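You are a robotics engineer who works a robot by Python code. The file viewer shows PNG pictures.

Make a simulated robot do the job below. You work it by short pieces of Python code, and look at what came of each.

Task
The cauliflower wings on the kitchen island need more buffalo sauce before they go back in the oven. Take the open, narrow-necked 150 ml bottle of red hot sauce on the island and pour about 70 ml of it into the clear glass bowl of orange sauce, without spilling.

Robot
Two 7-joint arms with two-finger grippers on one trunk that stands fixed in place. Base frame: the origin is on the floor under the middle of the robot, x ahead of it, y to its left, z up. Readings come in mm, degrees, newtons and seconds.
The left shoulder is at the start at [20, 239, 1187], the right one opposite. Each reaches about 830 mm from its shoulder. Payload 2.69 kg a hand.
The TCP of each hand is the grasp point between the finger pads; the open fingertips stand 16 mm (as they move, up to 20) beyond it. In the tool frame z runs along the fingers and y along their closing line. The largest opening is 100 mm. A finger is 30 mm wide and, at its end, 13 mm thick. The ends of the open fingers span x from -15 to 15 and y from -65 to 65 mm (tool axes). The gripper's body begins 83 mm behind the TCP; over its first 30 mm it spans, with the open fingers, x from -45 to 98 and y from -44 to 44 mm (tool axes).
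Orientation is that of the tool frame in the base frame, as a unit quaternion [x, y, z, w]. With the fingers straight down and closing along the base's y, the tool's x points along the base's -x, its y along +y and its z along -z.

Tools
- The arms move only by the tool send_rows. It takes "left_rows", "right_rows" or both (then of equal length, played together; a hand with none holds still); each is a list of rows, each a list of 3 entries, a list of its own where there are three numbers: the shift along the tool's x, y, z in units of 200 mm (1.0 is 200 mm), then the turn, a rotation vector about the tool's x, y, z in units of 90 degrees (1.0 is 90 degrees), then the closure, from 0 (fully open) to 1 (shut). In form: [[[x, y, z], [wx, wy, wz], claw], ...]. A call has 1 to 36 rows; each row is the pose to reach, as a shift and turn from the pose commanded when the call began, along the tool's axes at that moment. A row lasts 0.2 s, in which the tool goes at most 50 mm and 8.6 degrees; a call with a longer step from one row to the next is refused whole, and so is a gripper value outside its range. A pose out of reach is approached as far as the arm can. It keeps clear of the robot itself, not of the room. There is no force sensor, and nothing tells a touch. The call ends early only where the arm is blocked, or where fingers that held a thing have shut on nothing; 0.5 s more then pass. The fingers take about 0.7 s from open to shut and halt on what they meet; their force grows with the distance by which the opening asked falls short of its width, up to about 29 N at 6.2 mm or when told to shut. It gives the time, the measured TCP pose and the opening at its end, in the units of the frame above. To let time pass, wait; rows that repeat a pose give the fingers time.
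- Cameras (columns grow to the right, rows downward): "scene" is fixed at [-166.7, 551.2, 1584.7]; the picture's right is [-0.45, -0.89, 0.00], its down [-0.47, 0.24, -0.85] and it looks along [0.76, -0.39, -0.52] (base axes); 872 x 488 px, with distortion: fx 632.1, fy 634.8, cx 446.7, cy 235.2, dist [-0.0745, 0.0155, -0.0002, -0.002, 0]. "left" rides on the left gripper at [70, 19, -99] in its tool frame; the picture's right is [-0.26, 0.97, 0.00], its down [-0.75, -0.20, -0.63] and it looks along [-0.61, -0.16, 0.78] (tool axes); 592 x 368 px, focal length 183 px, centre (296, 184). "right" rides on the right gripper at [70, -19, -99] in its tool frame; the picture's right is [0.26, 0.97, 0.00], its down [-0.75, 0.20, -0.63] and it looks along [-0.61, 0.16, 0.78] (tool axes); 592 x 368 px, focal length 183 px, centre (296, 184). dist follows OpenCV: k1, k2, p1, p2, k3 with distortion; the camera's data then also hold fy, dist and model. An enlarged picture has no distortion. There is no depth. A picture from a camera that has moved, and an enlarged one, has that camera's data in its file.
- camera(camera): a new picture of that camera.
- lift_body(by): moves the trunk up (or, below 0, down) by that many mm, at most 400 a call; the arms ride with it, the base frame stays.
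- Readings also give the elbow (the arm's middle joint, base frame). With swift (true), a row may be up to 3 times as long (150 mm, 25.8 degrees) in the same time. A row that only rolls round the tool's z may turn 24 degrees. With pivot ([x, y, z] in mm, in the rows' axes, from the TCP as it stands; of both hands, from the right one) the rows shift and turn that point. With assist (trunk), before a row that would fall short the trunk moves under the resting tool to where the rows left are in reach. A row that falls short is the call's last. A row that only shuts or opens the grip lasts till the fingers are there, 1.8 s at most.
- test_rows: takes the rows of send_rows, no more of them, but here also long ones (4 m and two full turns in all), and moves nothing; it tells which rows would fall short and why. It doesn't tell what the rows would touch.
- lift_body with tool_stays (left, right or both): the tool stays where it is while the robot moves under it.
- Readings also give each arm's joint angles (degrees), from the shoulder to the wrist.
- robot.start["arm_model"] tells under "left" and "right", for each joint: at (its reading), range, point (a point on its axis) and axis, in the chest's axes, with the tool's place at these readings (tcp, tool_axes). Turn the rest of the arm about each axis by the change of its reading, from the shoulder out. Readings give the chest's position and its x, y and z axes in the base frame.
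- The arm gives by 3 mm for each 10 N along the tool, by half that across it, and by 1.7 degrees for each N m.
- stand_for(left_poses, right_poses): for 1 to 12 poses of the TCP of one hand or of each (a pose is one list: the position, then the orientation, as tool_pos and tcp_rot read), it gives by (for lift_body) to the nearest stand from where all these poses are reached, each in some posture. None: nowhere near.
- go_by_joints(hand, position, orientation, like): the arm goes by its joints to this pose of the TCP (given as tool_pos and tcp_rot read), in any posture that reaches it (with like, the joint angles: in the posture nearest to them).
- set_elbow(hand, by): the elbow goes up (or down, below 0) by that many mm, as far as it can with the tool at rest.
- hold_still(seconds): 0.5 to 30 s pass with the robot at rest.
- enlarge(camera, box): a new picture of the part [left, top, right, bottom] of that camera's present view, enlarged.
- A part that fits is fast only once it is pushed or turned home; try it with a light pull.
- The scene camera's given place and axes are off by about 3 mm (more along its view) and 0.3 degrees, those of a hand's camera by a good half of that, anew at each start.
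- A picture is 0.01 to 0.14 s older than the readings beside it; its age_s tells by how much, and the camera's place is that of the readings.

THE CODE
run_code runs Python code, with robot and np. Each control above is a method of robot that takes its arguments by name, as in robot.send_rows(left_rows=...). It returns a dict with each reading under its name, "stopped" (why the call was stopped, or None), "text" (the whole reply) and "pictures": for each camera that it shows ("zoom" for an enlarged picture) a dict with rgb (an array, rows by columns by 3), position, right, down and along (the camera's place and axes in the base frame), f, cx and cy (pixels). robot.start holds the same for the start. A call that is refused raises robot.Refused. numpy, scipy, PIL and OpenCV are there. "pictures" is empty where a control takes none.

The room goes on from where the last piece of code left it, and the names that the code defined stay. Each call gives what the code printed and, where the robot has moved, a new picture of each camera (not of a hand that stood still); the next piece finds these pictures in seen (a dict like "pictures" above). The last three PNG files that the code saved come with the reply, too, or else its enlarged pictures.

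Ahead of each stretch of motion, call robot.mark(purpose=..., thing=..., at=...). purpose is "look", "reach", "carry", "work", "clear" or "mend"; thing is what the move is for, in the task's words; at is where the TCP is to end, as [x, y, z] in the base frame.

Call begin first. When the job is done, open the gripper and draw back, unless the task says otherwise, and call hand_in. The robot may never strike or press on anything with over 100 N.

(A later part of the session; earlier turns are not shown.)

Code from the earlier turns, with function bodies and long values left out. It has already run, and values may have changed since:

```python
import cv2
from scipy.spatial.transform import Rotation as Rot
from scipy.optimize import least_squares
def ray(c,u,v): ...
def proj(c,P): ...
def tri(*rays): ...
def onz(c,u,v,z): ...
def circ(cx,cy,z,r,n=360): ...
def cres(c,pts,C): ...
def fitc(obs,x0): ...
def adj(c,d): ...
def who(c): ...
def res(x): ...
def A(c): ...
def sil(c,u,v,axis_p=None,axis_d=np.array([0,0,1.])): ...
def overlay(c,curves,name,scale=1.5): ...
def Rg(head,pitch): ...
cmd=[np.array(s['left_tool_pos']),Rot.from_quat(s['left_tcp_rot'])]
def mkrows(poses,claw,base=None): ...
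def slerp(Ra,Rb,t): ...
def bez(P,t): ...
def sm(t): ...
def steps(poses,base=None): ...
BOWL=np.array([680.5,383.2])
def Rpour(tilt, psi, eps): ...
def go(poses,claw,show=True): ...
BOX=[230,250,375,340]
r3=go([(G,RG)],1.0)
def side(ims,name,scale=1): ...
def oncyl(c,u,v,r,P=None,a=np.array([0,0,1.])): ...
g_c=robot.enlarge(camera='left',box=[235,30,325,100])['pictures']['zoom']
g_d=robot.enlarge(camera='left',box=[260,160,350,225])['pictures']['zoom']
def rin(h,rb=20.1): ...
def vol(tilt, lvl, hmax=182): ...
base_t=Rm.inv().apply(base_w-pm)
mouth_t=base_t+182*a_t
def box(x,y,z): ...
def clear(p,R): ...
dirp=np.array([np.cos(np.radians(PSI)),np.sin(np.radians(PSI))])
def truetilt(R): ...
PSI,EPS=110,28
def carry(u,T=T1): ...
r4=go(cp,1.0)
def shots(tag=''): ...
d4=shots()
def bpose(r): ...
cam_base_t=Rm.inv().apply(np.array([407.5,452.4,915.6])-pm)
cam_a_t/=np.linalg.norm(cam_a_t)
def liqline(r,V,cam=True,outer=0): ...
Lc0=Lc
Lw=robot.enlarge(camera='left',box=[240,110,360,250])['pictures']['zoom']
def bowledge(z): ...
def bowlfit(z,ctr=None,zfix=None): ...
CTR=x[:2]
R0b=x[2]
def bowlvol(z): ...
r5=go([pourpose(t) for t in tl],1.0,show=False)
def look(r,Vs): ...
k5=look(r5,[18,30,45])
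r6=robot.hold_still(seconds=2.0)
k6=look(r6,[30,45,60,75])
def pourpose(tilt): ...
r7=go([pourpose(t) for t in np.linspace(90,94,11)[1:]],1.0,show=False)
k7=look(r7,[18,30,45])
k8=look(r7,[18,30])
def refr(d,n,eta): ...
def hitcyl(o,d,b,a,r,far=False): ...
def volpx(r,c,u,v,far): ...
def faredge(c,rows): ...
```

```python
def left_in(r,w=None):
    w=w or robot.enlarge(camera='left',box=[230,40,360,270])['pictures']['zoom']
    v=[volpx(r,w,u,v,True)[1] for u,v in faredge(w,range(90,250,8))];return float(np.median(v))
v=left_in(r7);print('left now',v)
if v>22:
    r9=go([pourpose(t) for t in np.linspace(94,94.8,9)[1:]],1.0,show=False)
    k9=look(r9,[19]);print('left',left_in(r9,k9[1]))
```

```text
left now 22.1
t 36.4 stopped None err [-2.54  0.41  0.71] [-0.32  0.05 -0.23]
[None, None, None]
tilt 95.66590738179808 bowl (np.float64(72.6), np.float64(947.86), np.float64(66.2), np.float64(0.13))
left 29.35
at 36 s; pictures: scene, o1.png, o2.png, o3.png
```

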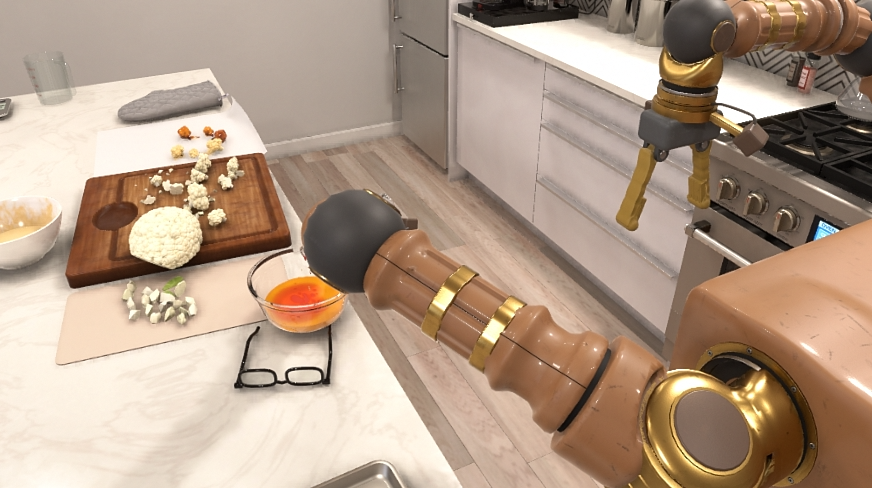

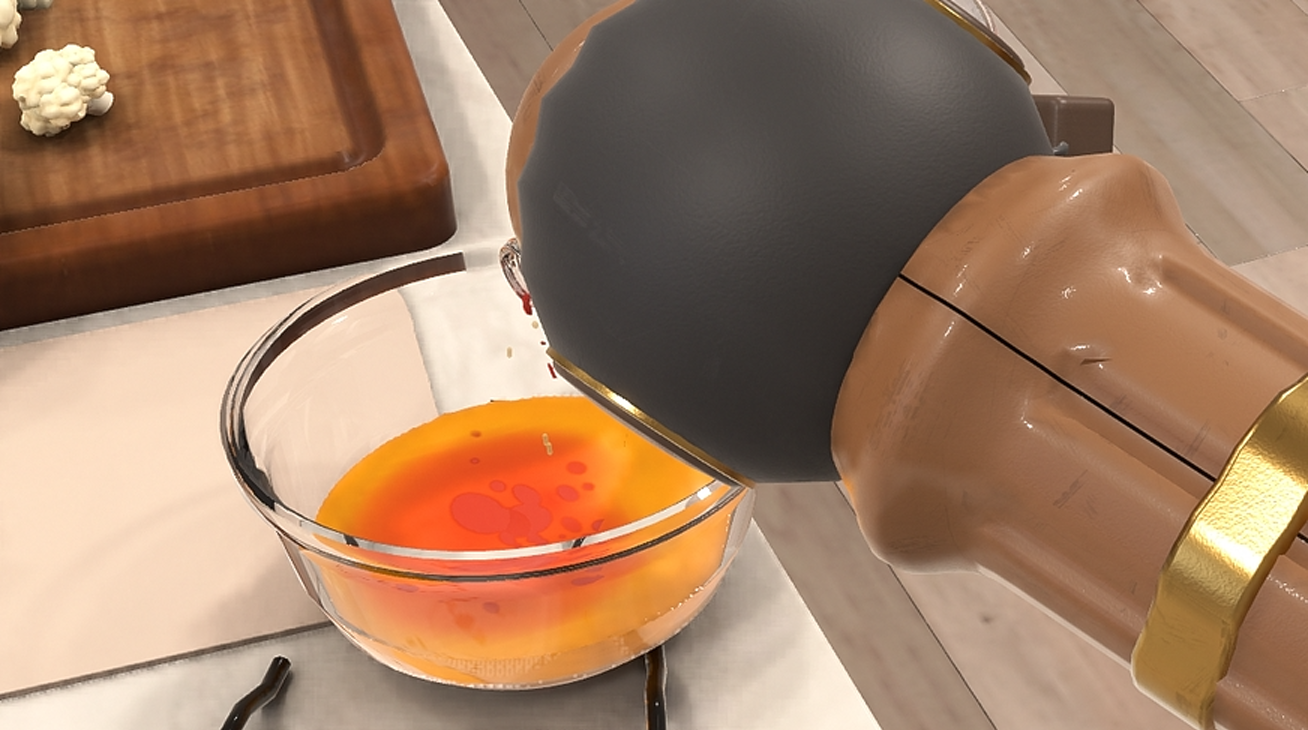

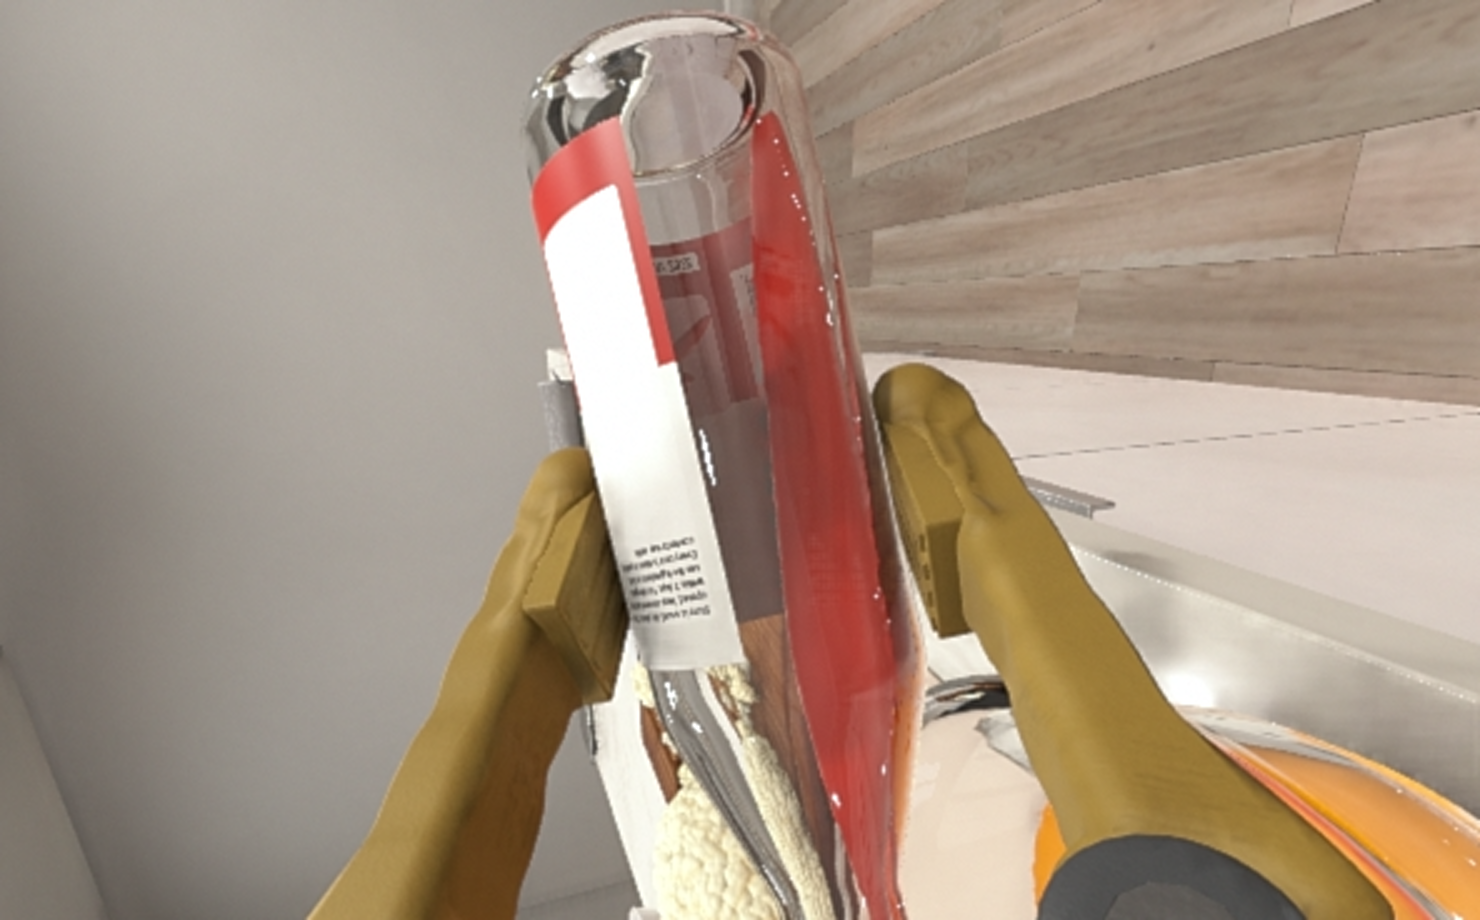

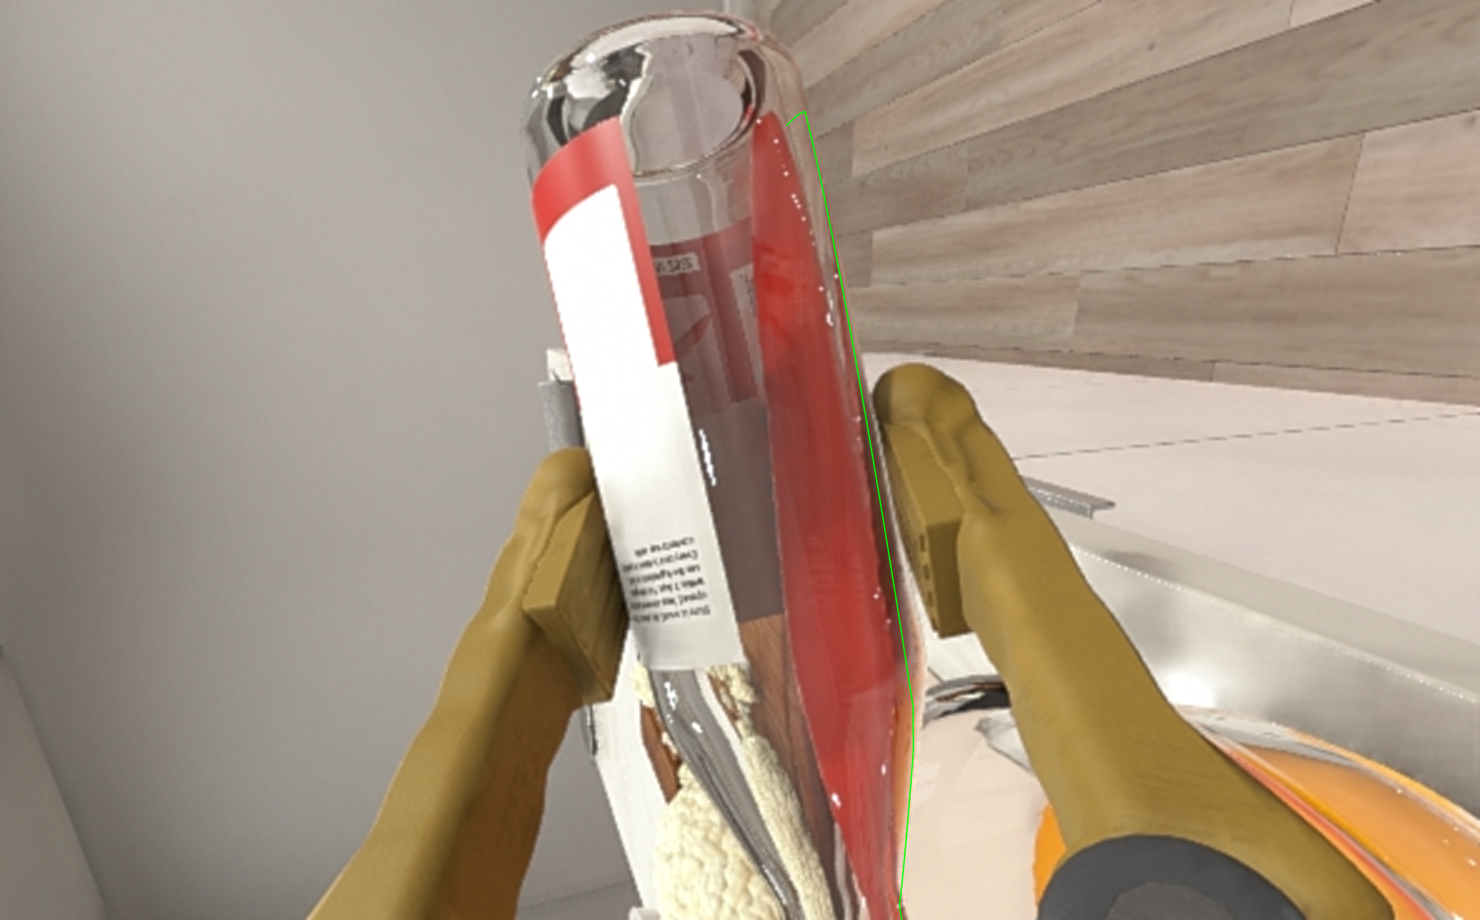

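```python
robot.mark(purpose='work',thing='stop the pour of hot sauce over the bowl',at=pourpose(68)[0].tolist())
r10=go([pourpose(94.8+(68-94.8)*sm(t)) for t in np.linspace(0,1,11)[1:]],1.0,show=False)
k10=look(r10,[19])
```

```text
t 39.1 stopped None err [-0.49 -0.9   1.46] [-0.18  0.16  0.2 ]
[None, None, None]
tilt 68.69631072736618 bowl (np.float64(56.3), np.float64(946.53), np.float64(68.31), np.float64(0.3))
at 39 s; pictures: scene, left, o1.png, o2.png, o3.png
```

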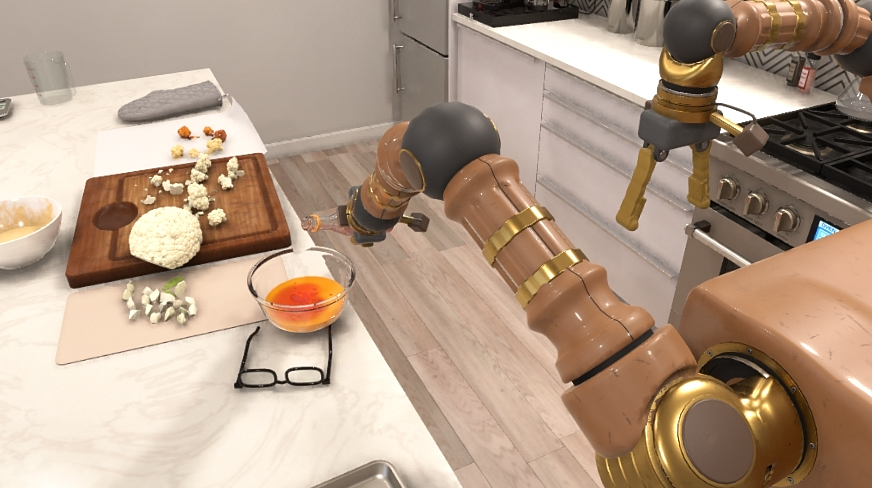

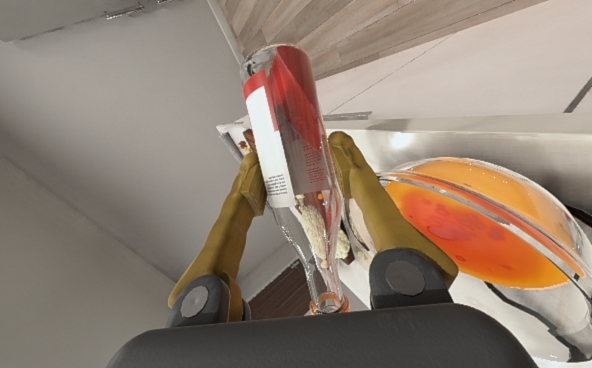

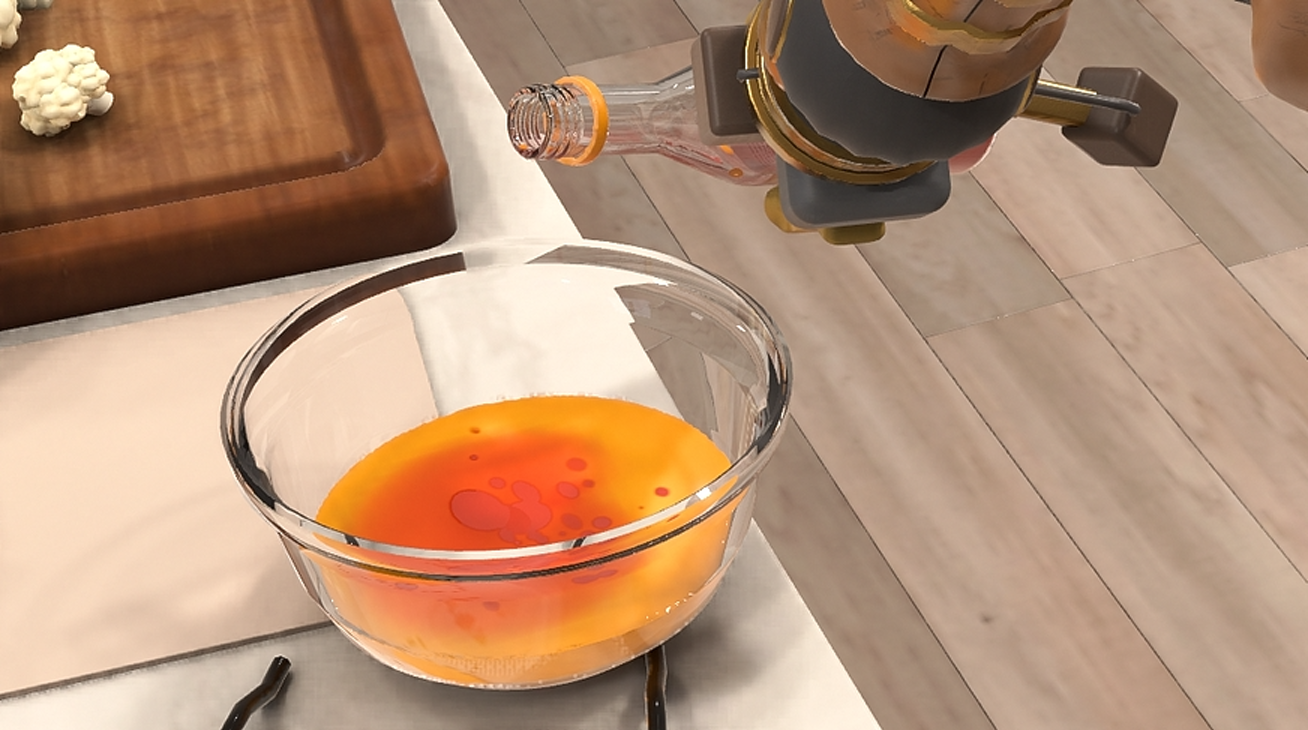

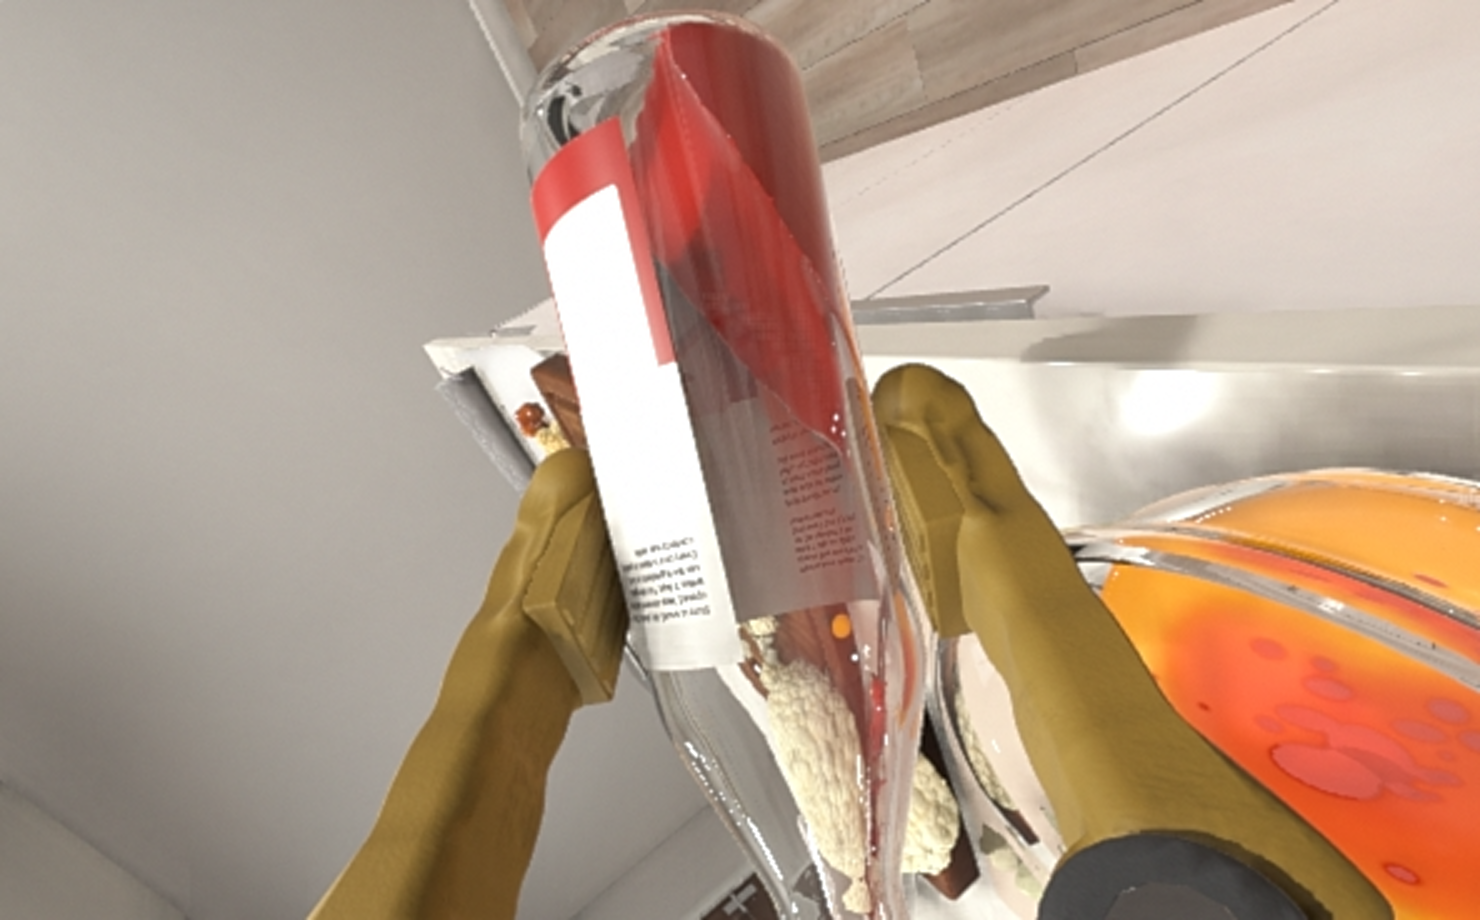

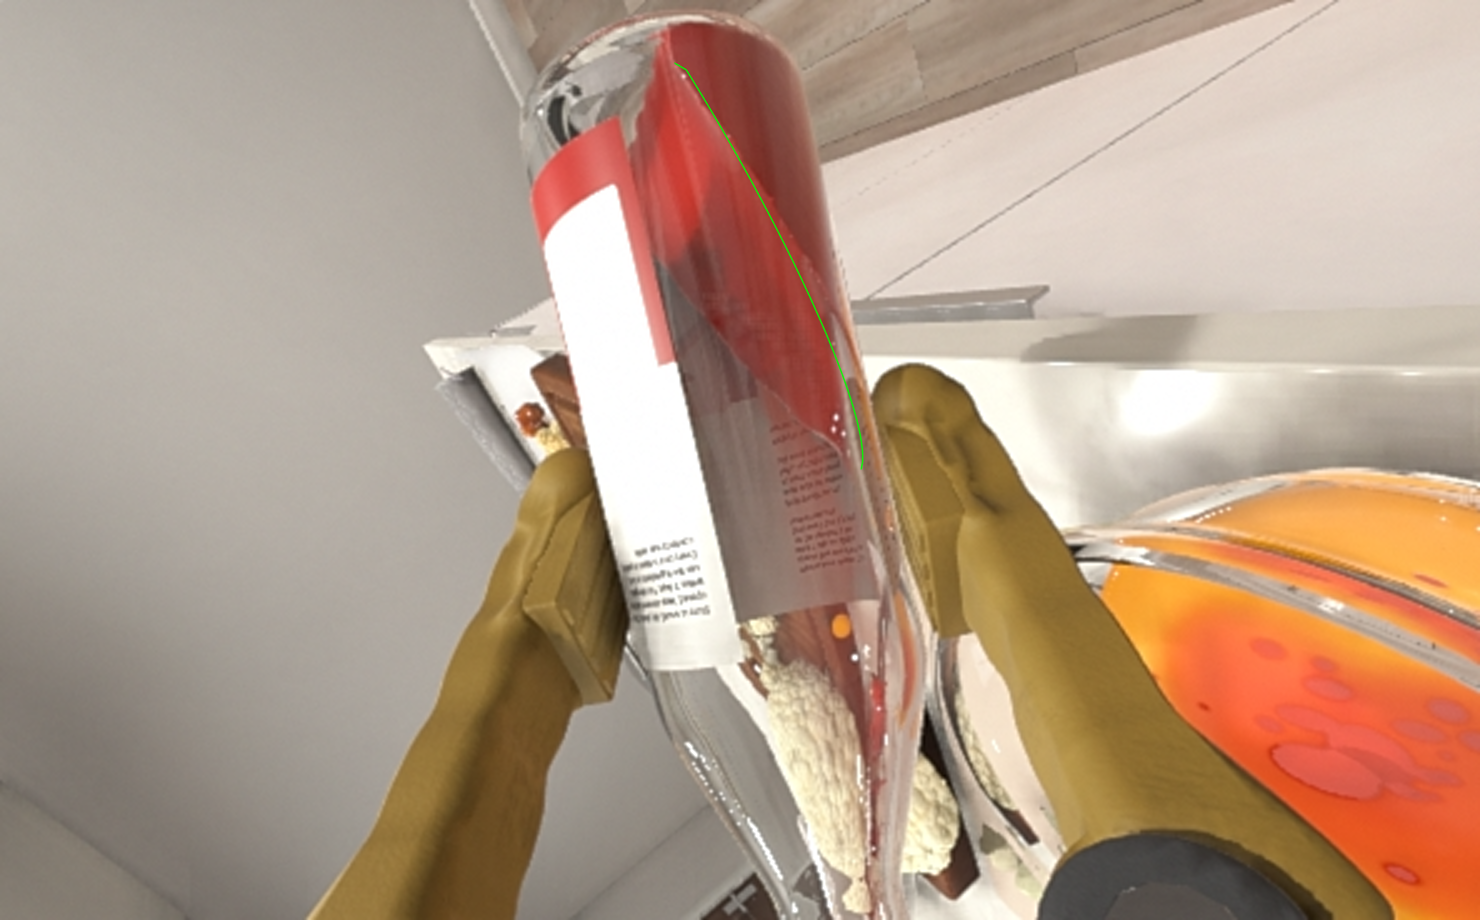

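```python
b=robot.enlarge(camera='scene',box=BOX)['pictures']['zoom'];print(bowlvol(b))
for sl in (.3,.4,.5,.6):
    r=least_squares(lambda x:cres(A(b),bowledge(b),circ(*CTR,942.5+x[0],R0b+sl*x[0])),[5.],loss='soft_l1',f_scale=.3);dz=r.x[0]
    print(sl,round(dz,2),round(np.pi*dz*(R0b+sl*dz/2)**2/1000,1))
print([volpx(r10,k10[1],u/2.5,v/2.5,False) for u,v in[(700,100),(730,140),(772,200)]],[volpx(r10,k10[1],u/2.5,v/2.5,True) for u,v in[(680,285),(725,345),(790,405)]])
Lc=robot.enlarge(camera='left',box=[330,130,592,330])['pictures']['zoom']
side([d4['bowl'],b],'o1.png',1);side([Lc0,Lc],'o2.png',1.4)
overlay(robot.enlarge(camera='scene',box=[170,220,430,420])['pictures']['zoom'],[],'o3.png',1.6)
```

```text
(np.float64(59.2), np.float64(946.74), np.float64(68.32), np.float64(0.28))
0.3 5.37 73.2
0.4 5.05 69.2
0.5 4.76 65.6
0.6 4.51 62.4
[(12.0, 21.5), (17.0, 20.2), (26.0, 18.0)] [(21.0, 18.5), (34.0, 17.1), (48.0, 13.6)]
at 40 s; pictures: o1.png, o2.png, o3.png
```

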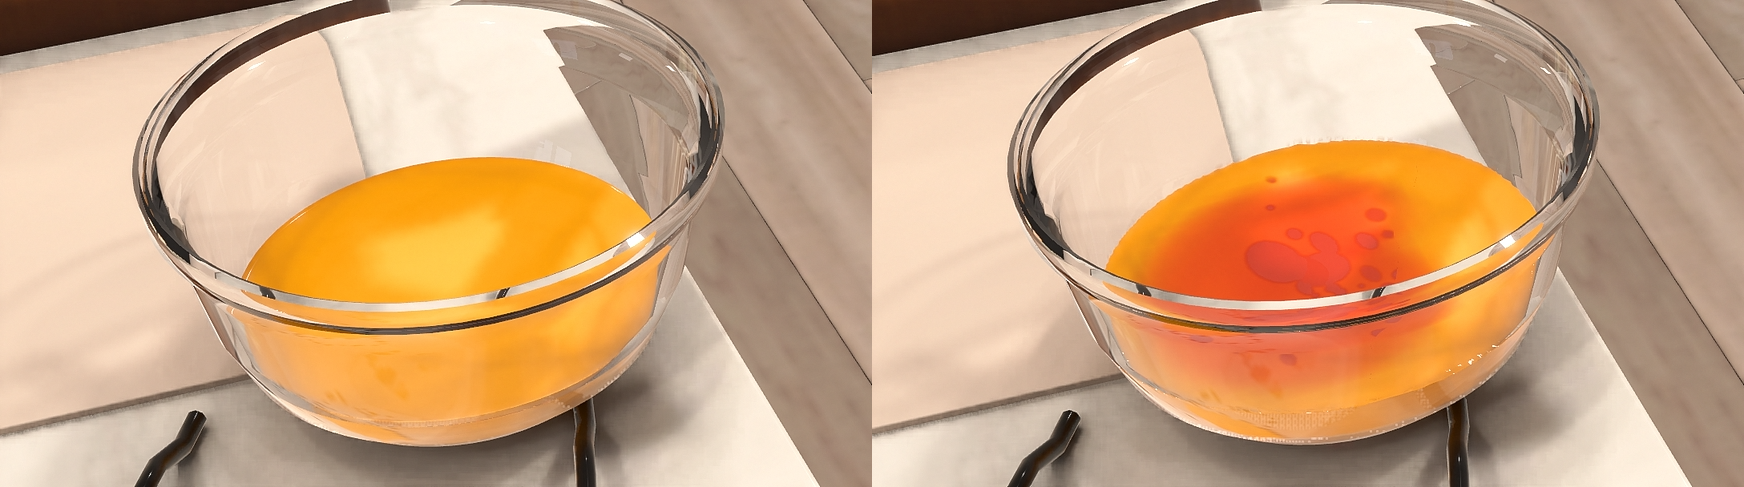

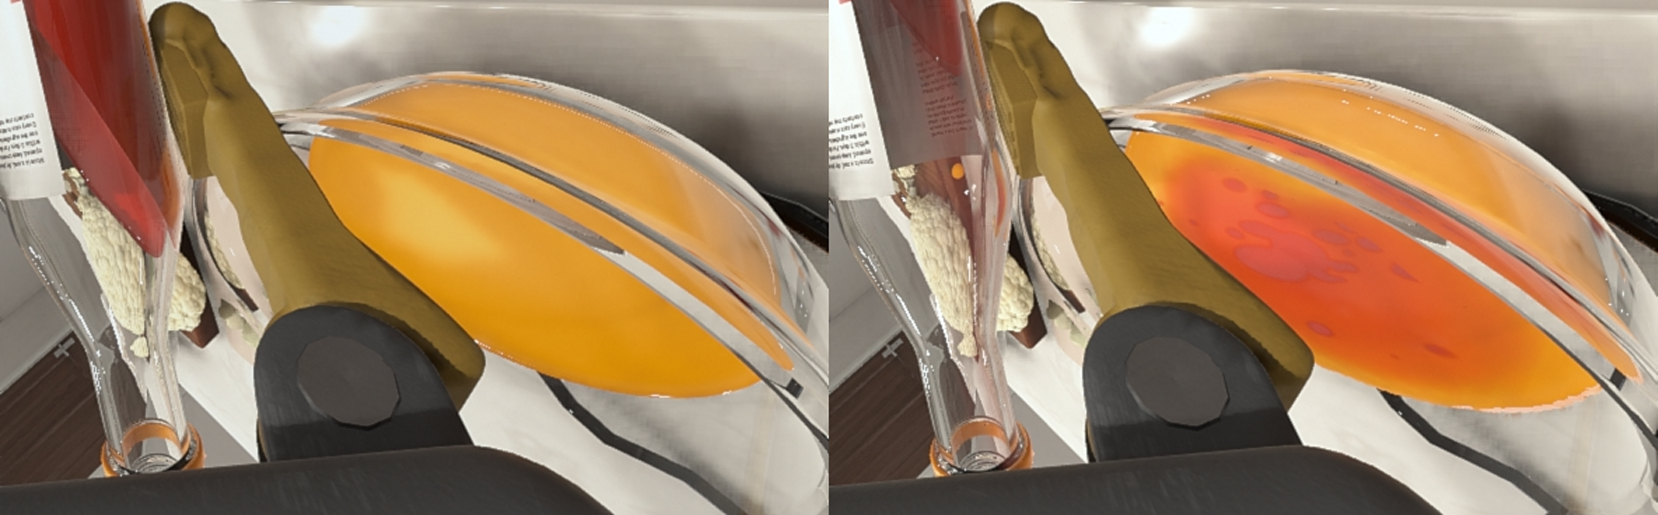

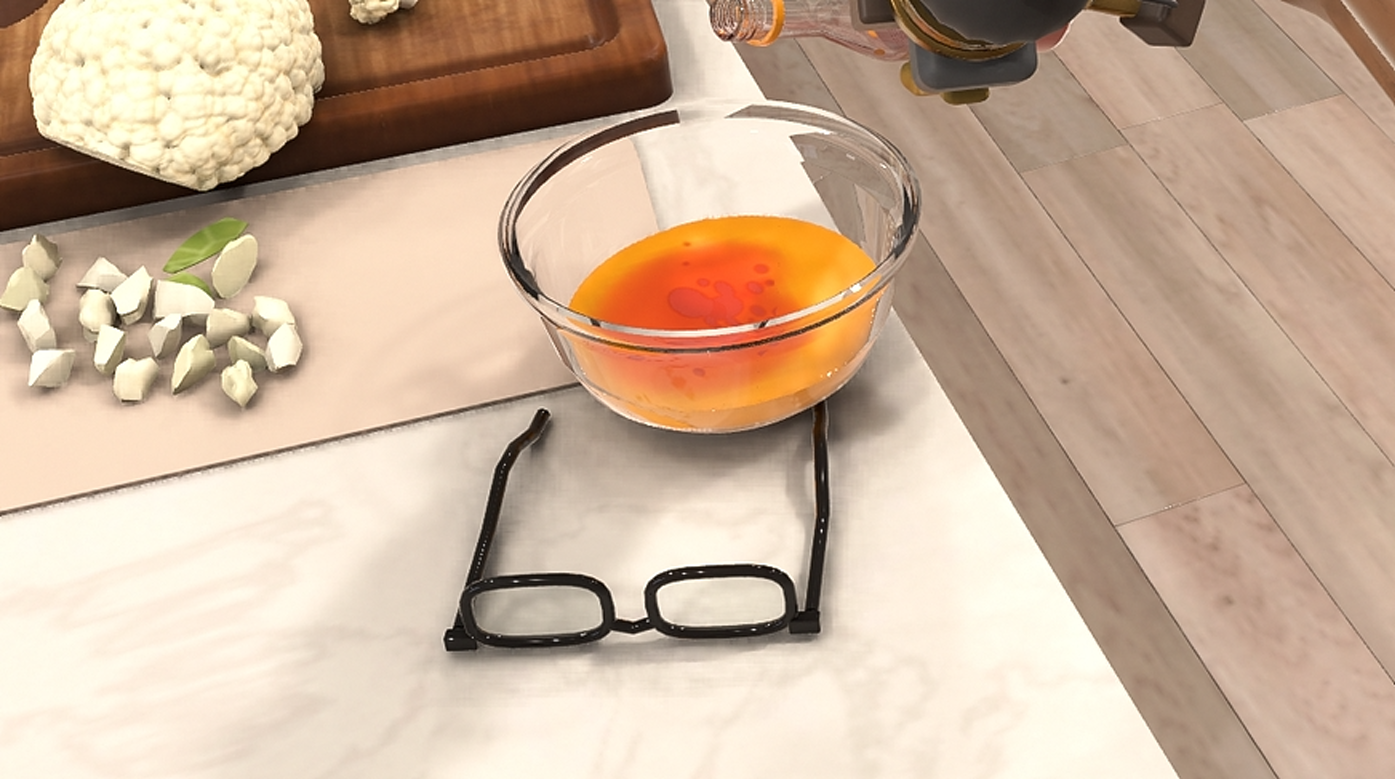

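```python
back=[]
for t in np.linspace(0,1,29)[1:]:
    p,R=carry(sm(1-t));back.append((p+np.array([0,0,-0.6])*t,Rot.from_euler('x',0.6*t,degrees=True)*R))
print(steps(back),truetilt(back[-1][1]))
robot.mark(purpose='carry',thing='bottle of red hot sauce back to its place on the island',at=back[-1][0].tolist())
r11=go(back,1.0)
e_c=robot.enlarge(camera='left',box=[235,30,325,100])['pictures']['zoom']
side([g_c,e_c],'o1.png',1.4)
p,R=bpose(r11);print(p+R.apply(base_t),truetilt(R))
```

```text
(np.float64(27.12826501681794), np.float64(7.7912287594145475)) 0.053915043728676296
time_s: 46.4
left_tool_pos: [408.6, 449.1, 985.0]
left_tcp_rot: [0.002, 0.885, 0.005, 0.465]
left_width: 44.2
left_joint angles: [126.1, 7.1, -46.5, 133.3, 133.7, -77.5, -153.8]
left_elbow: [284.3, 299.2, 1357.9]
right_tool_pos: [298.9, 19.6, 1228.8]
right_tcp_rot: [0.0, 1.0, -0.002, -0.001]
right_width: 100.1
right_joint angles: [132.8, 11.8, 91.9, 100.7, 132.3, 92.4, -89.5]
right_elbow: [256.5, -276.5, 1404.8]
left joints allow a turn about the tool's z of: [70.0, -360.0]
trunk travel left (down, up): [-414.0, 276.0]
chest position: [21.1, 0.8, 1185.4]
chest axes: [[0.9999, 0.0, -0.0172], [0.0, 1.0, 0.0001], [0.0172, -0.0001, 0.9999]]
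t 46.4 stopped None err [-0.9 -0.9  0.6] [ 0.01 -0.44  0.06]
[408.61 451.   915.11] 0.4078739949544331
at 46 s; pictures: scene, left, o1.png
```

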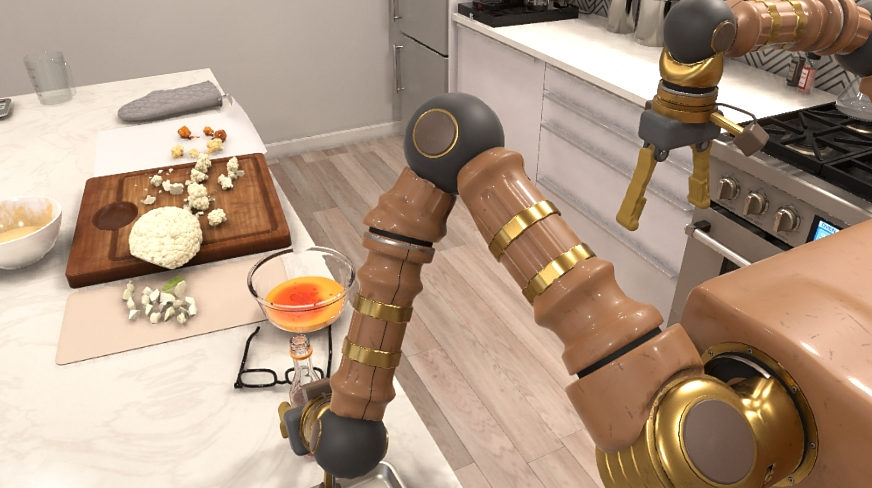

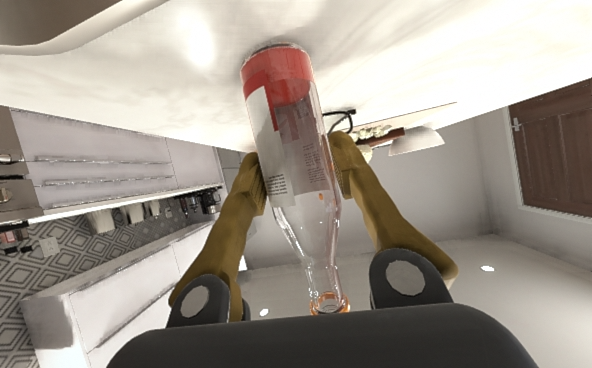

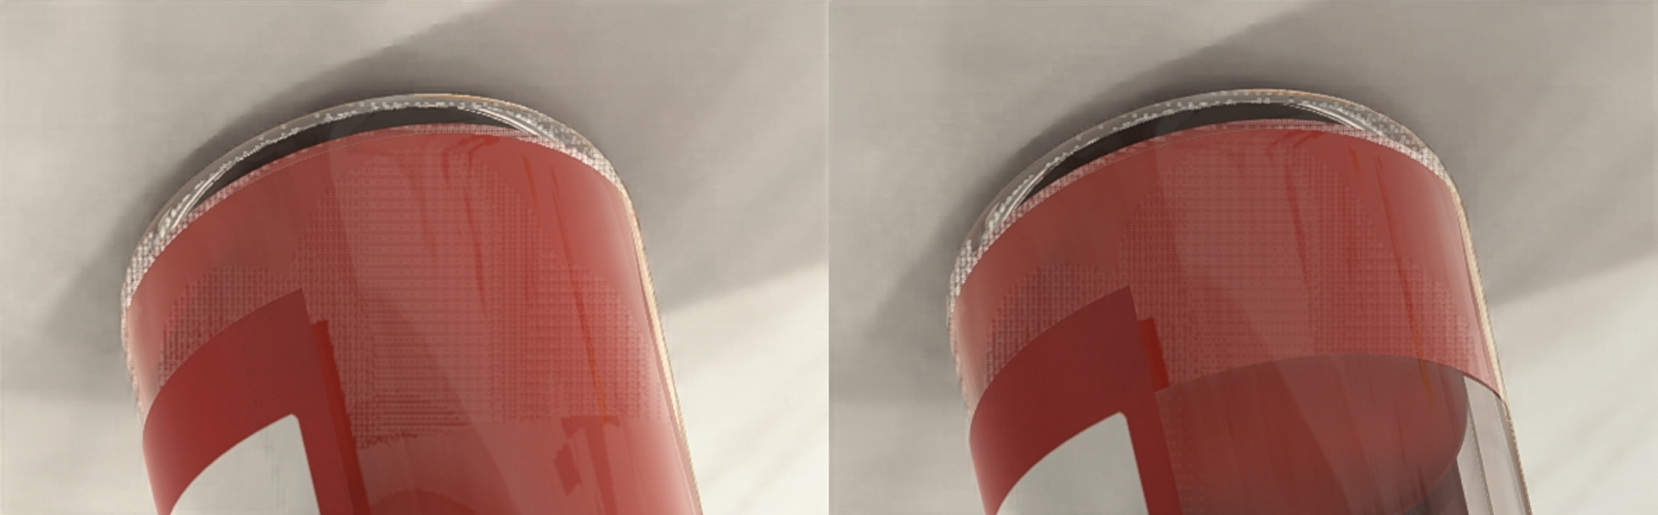

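```python
v0=[volpx(r3,g_d,u/2,v/2,False) for u,v in[(440,263),(640,216)]]
v1=[volpx(r11,e_c,(u-829)/1.4,v/1.4,False) for u,v in[(1175,386),(1260,363),(1350,354)]]
out=np.mean([v for h,v in v0])-np.mean([v for h,v in v1]);print(v0,v1,'poured',out)
if out>64:
    Rr=cmd[1];p0=cmd[0].copy();end=np.array([335,449,1160.])
    ret=[(bez([p0,p0+[-35,0,15],[352,450,1070],end],sm(t)),slerp(Rr,Rg(0,58),sm(t)**2)) for t in np.linspace(0,1,11)[1:]]
    print(steps(ret));tt=robot.test_rows(left_rows=mkrows(ret,0))['text'];print(tt)
    body=box((-45,98),(-44,44),(-113,-83))
    for p,R in ret:
        g=R.apply(body)+p;g=g[g[:,2]<1105];print(p,round(np.linalg.norm(g[:,:2]-[409,451],axis=1).min()) if len(g) else '-')
    if tt.startswith('every row'):
        robot.mark(purpose='clear',thing='bottle of red hot sauce',at=end.tolist())
        go([(p0,Rr)],0.0,show=False)
        r12=go(ret,0.0)
```

```text
[(75.0, 88.2), (75.0, 88.0)] [(19.0, 17.6), (19.0, 17.6), (19.0, 17.7)] poured 70.46666666666665
(np.float64(32.14027039236137), np.float64(4.4807993715097725))
every row is in reach
[406.59 450.   985.79] 45
[398.98 450.   990.84] 52
[ 388.5   449.99 1001.54] 61
[ 376.88  449.96 1019.33] 83
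[ 365.5   449.88 1044.07] 104
[ 355.3   449.73 1073.75] 153
[ 346.86  449.52 1104.76] 191
[ 340.49  449.28 1132.59] -
[ 336.44  449.08 1152.49] -
[ 335.  449. 1160.] -
t 47.1 stopped None err [-1.3 -0.4  0.3] [-0.14 -0.18  0.11]
time_s: 49.6
left_tool_pos: [332.3, 448.6, 1158.4]
left_tcp_rot: [-0.001, 0.961, -0.001, 0.277]
left_width: 99.9
left_joint angles: [149.0, -16.6, -73.6, 130.3, 75.4, -68.1, -107.2]
left_elbow: [190.6, 173.9, 1455.4]
right_tool_pos: [298.9, 19.8, 1228.8]
right_tcp_rot: [0.0, 1.0, -0.002, -0.001]
right_width: 100.1
right_joint angles: [132.9, 11.8, 91.9, 100.6, 132.3, 92.5, -89.5]
right_elbow: [256.5, -276.5, 1404.8]
left joints allow a turn about the tool's z of: [80.0, -190.0]
trunk travel left (down, up): [-414.0, 276.0]
chest position: [21.0, 0.9, 1184.9]
chest axes: [[0.9999, -0.0001, -0.0172], [0.0001, 1.0, 0.0], [0.0172, 0.0, 0.9999]]
t 49.6 stopped None err [-2.7 -0.4 -1.6] [-0.14 -0.16  0.08]
at 50 s; pictures: scene, left
```

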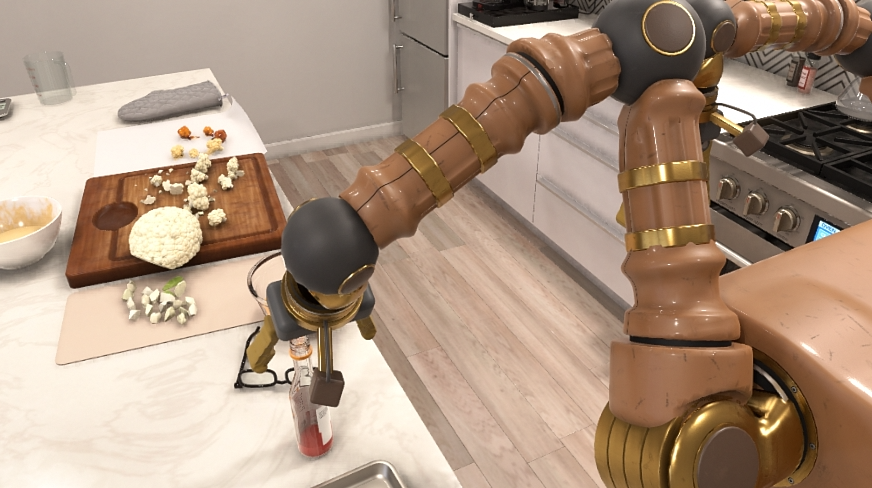

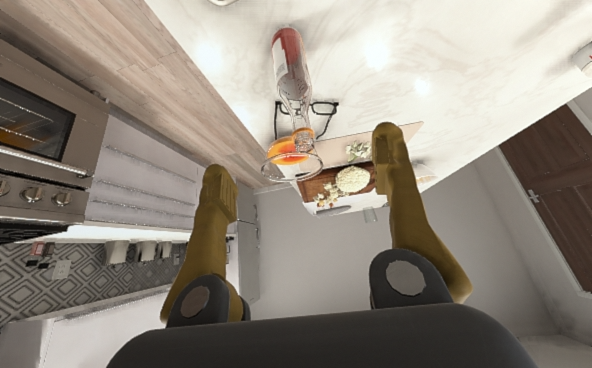

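```python
overlay(robot.enlarge(camera='left',box=[225,85,365,195])['pictures']['zoom'],[],'o1.png',2)
overlay(robot.enlarge(camera='scene',box=[220,330,440,480])['pictures']['zoom'],[],'o2.png',1.4)
overlay(robot.enlarge(camera='right',box=[300,150,510,290])['pictures']['zoom'],[],'o3.png',2)
```

```text
at 50 s; pictures: o1.png, o2.png, o3.png
```

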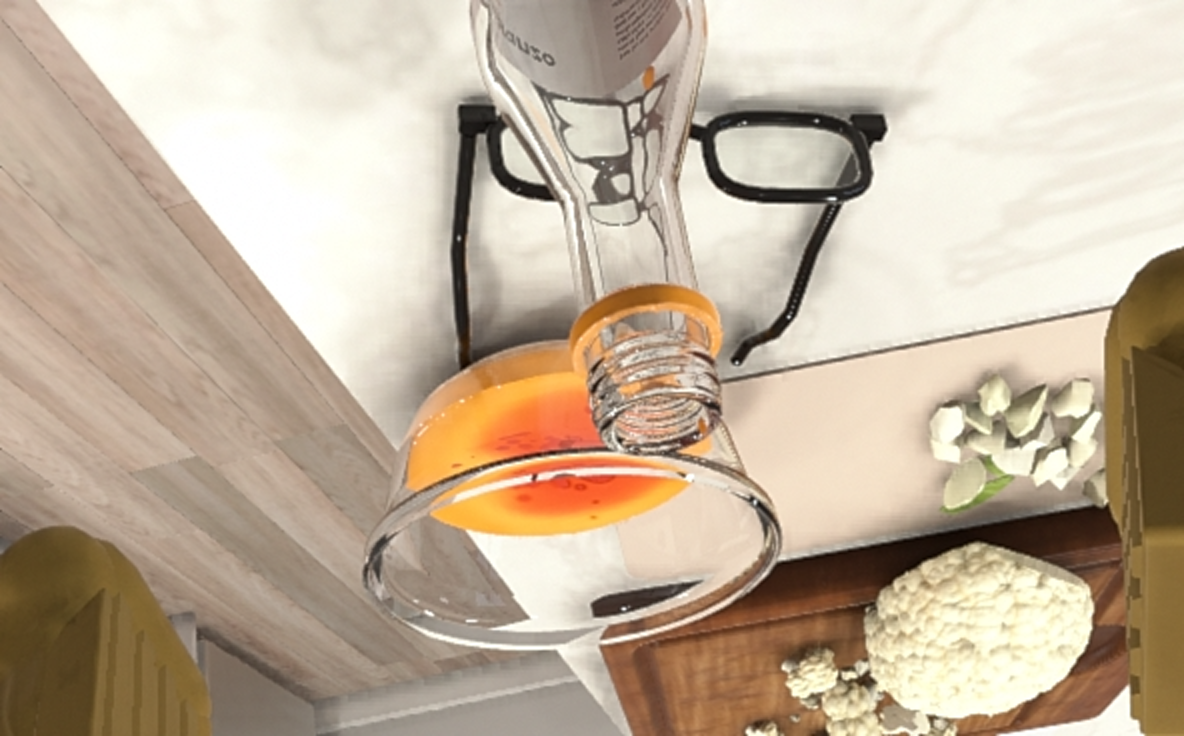

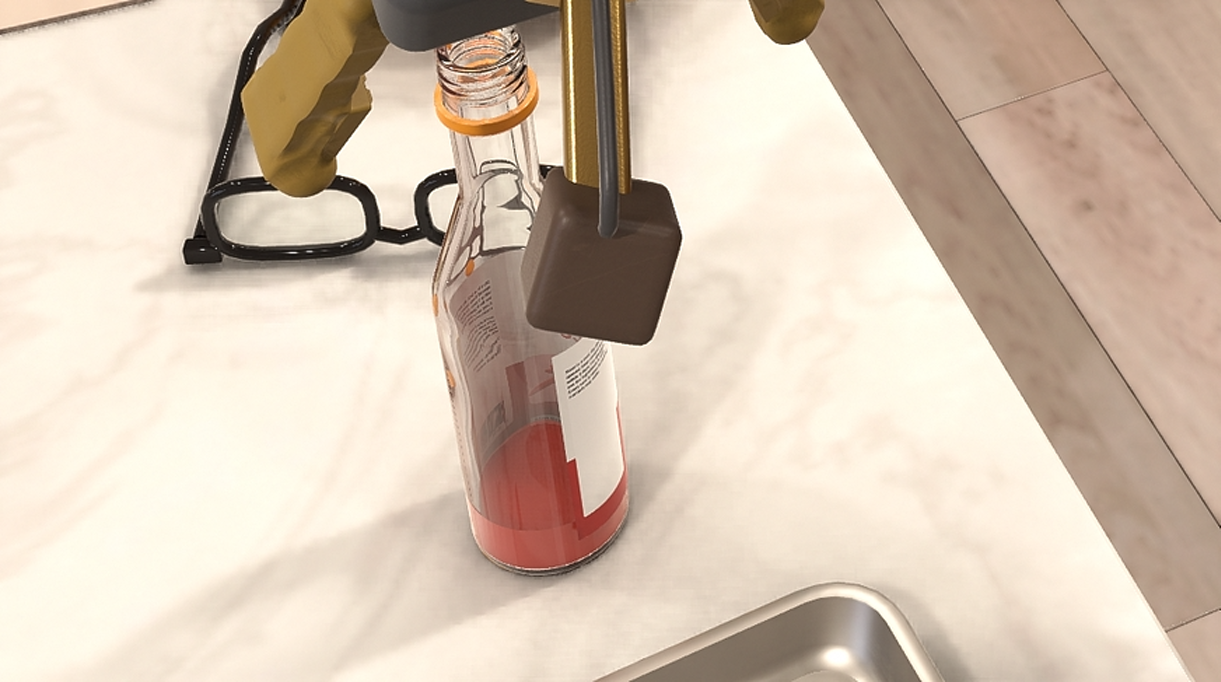

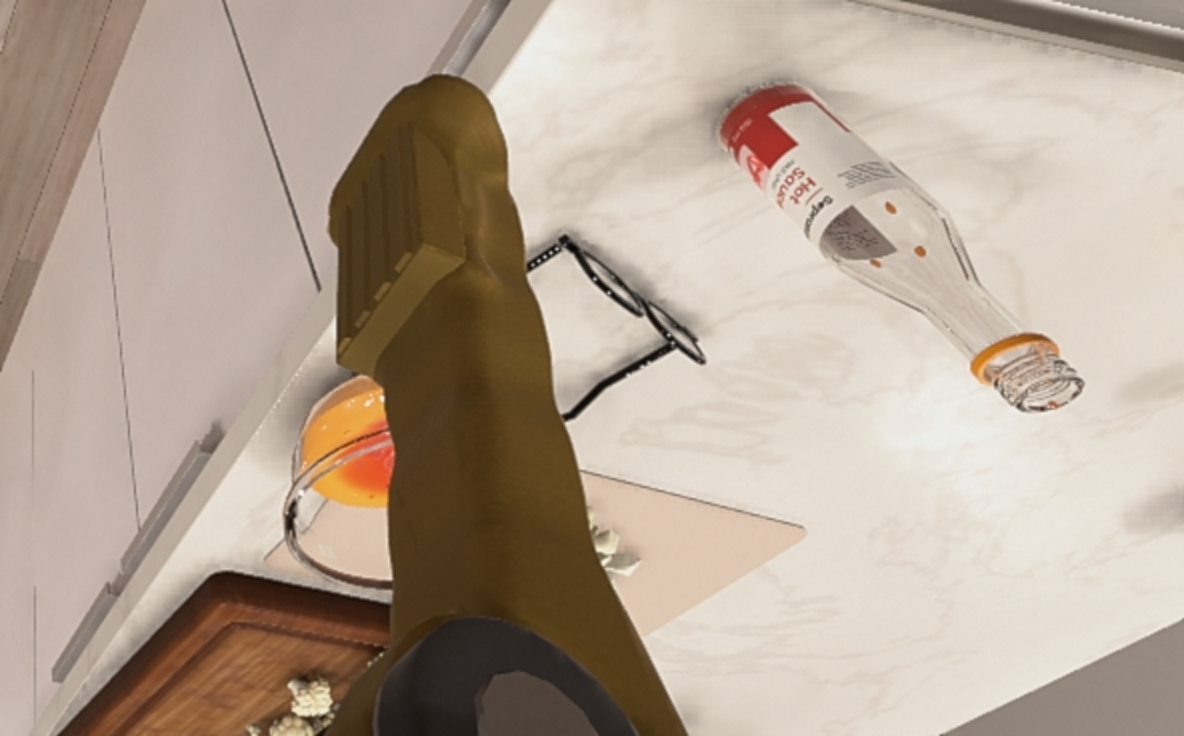

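Request:
hand_in()

```text
Handed in.
```

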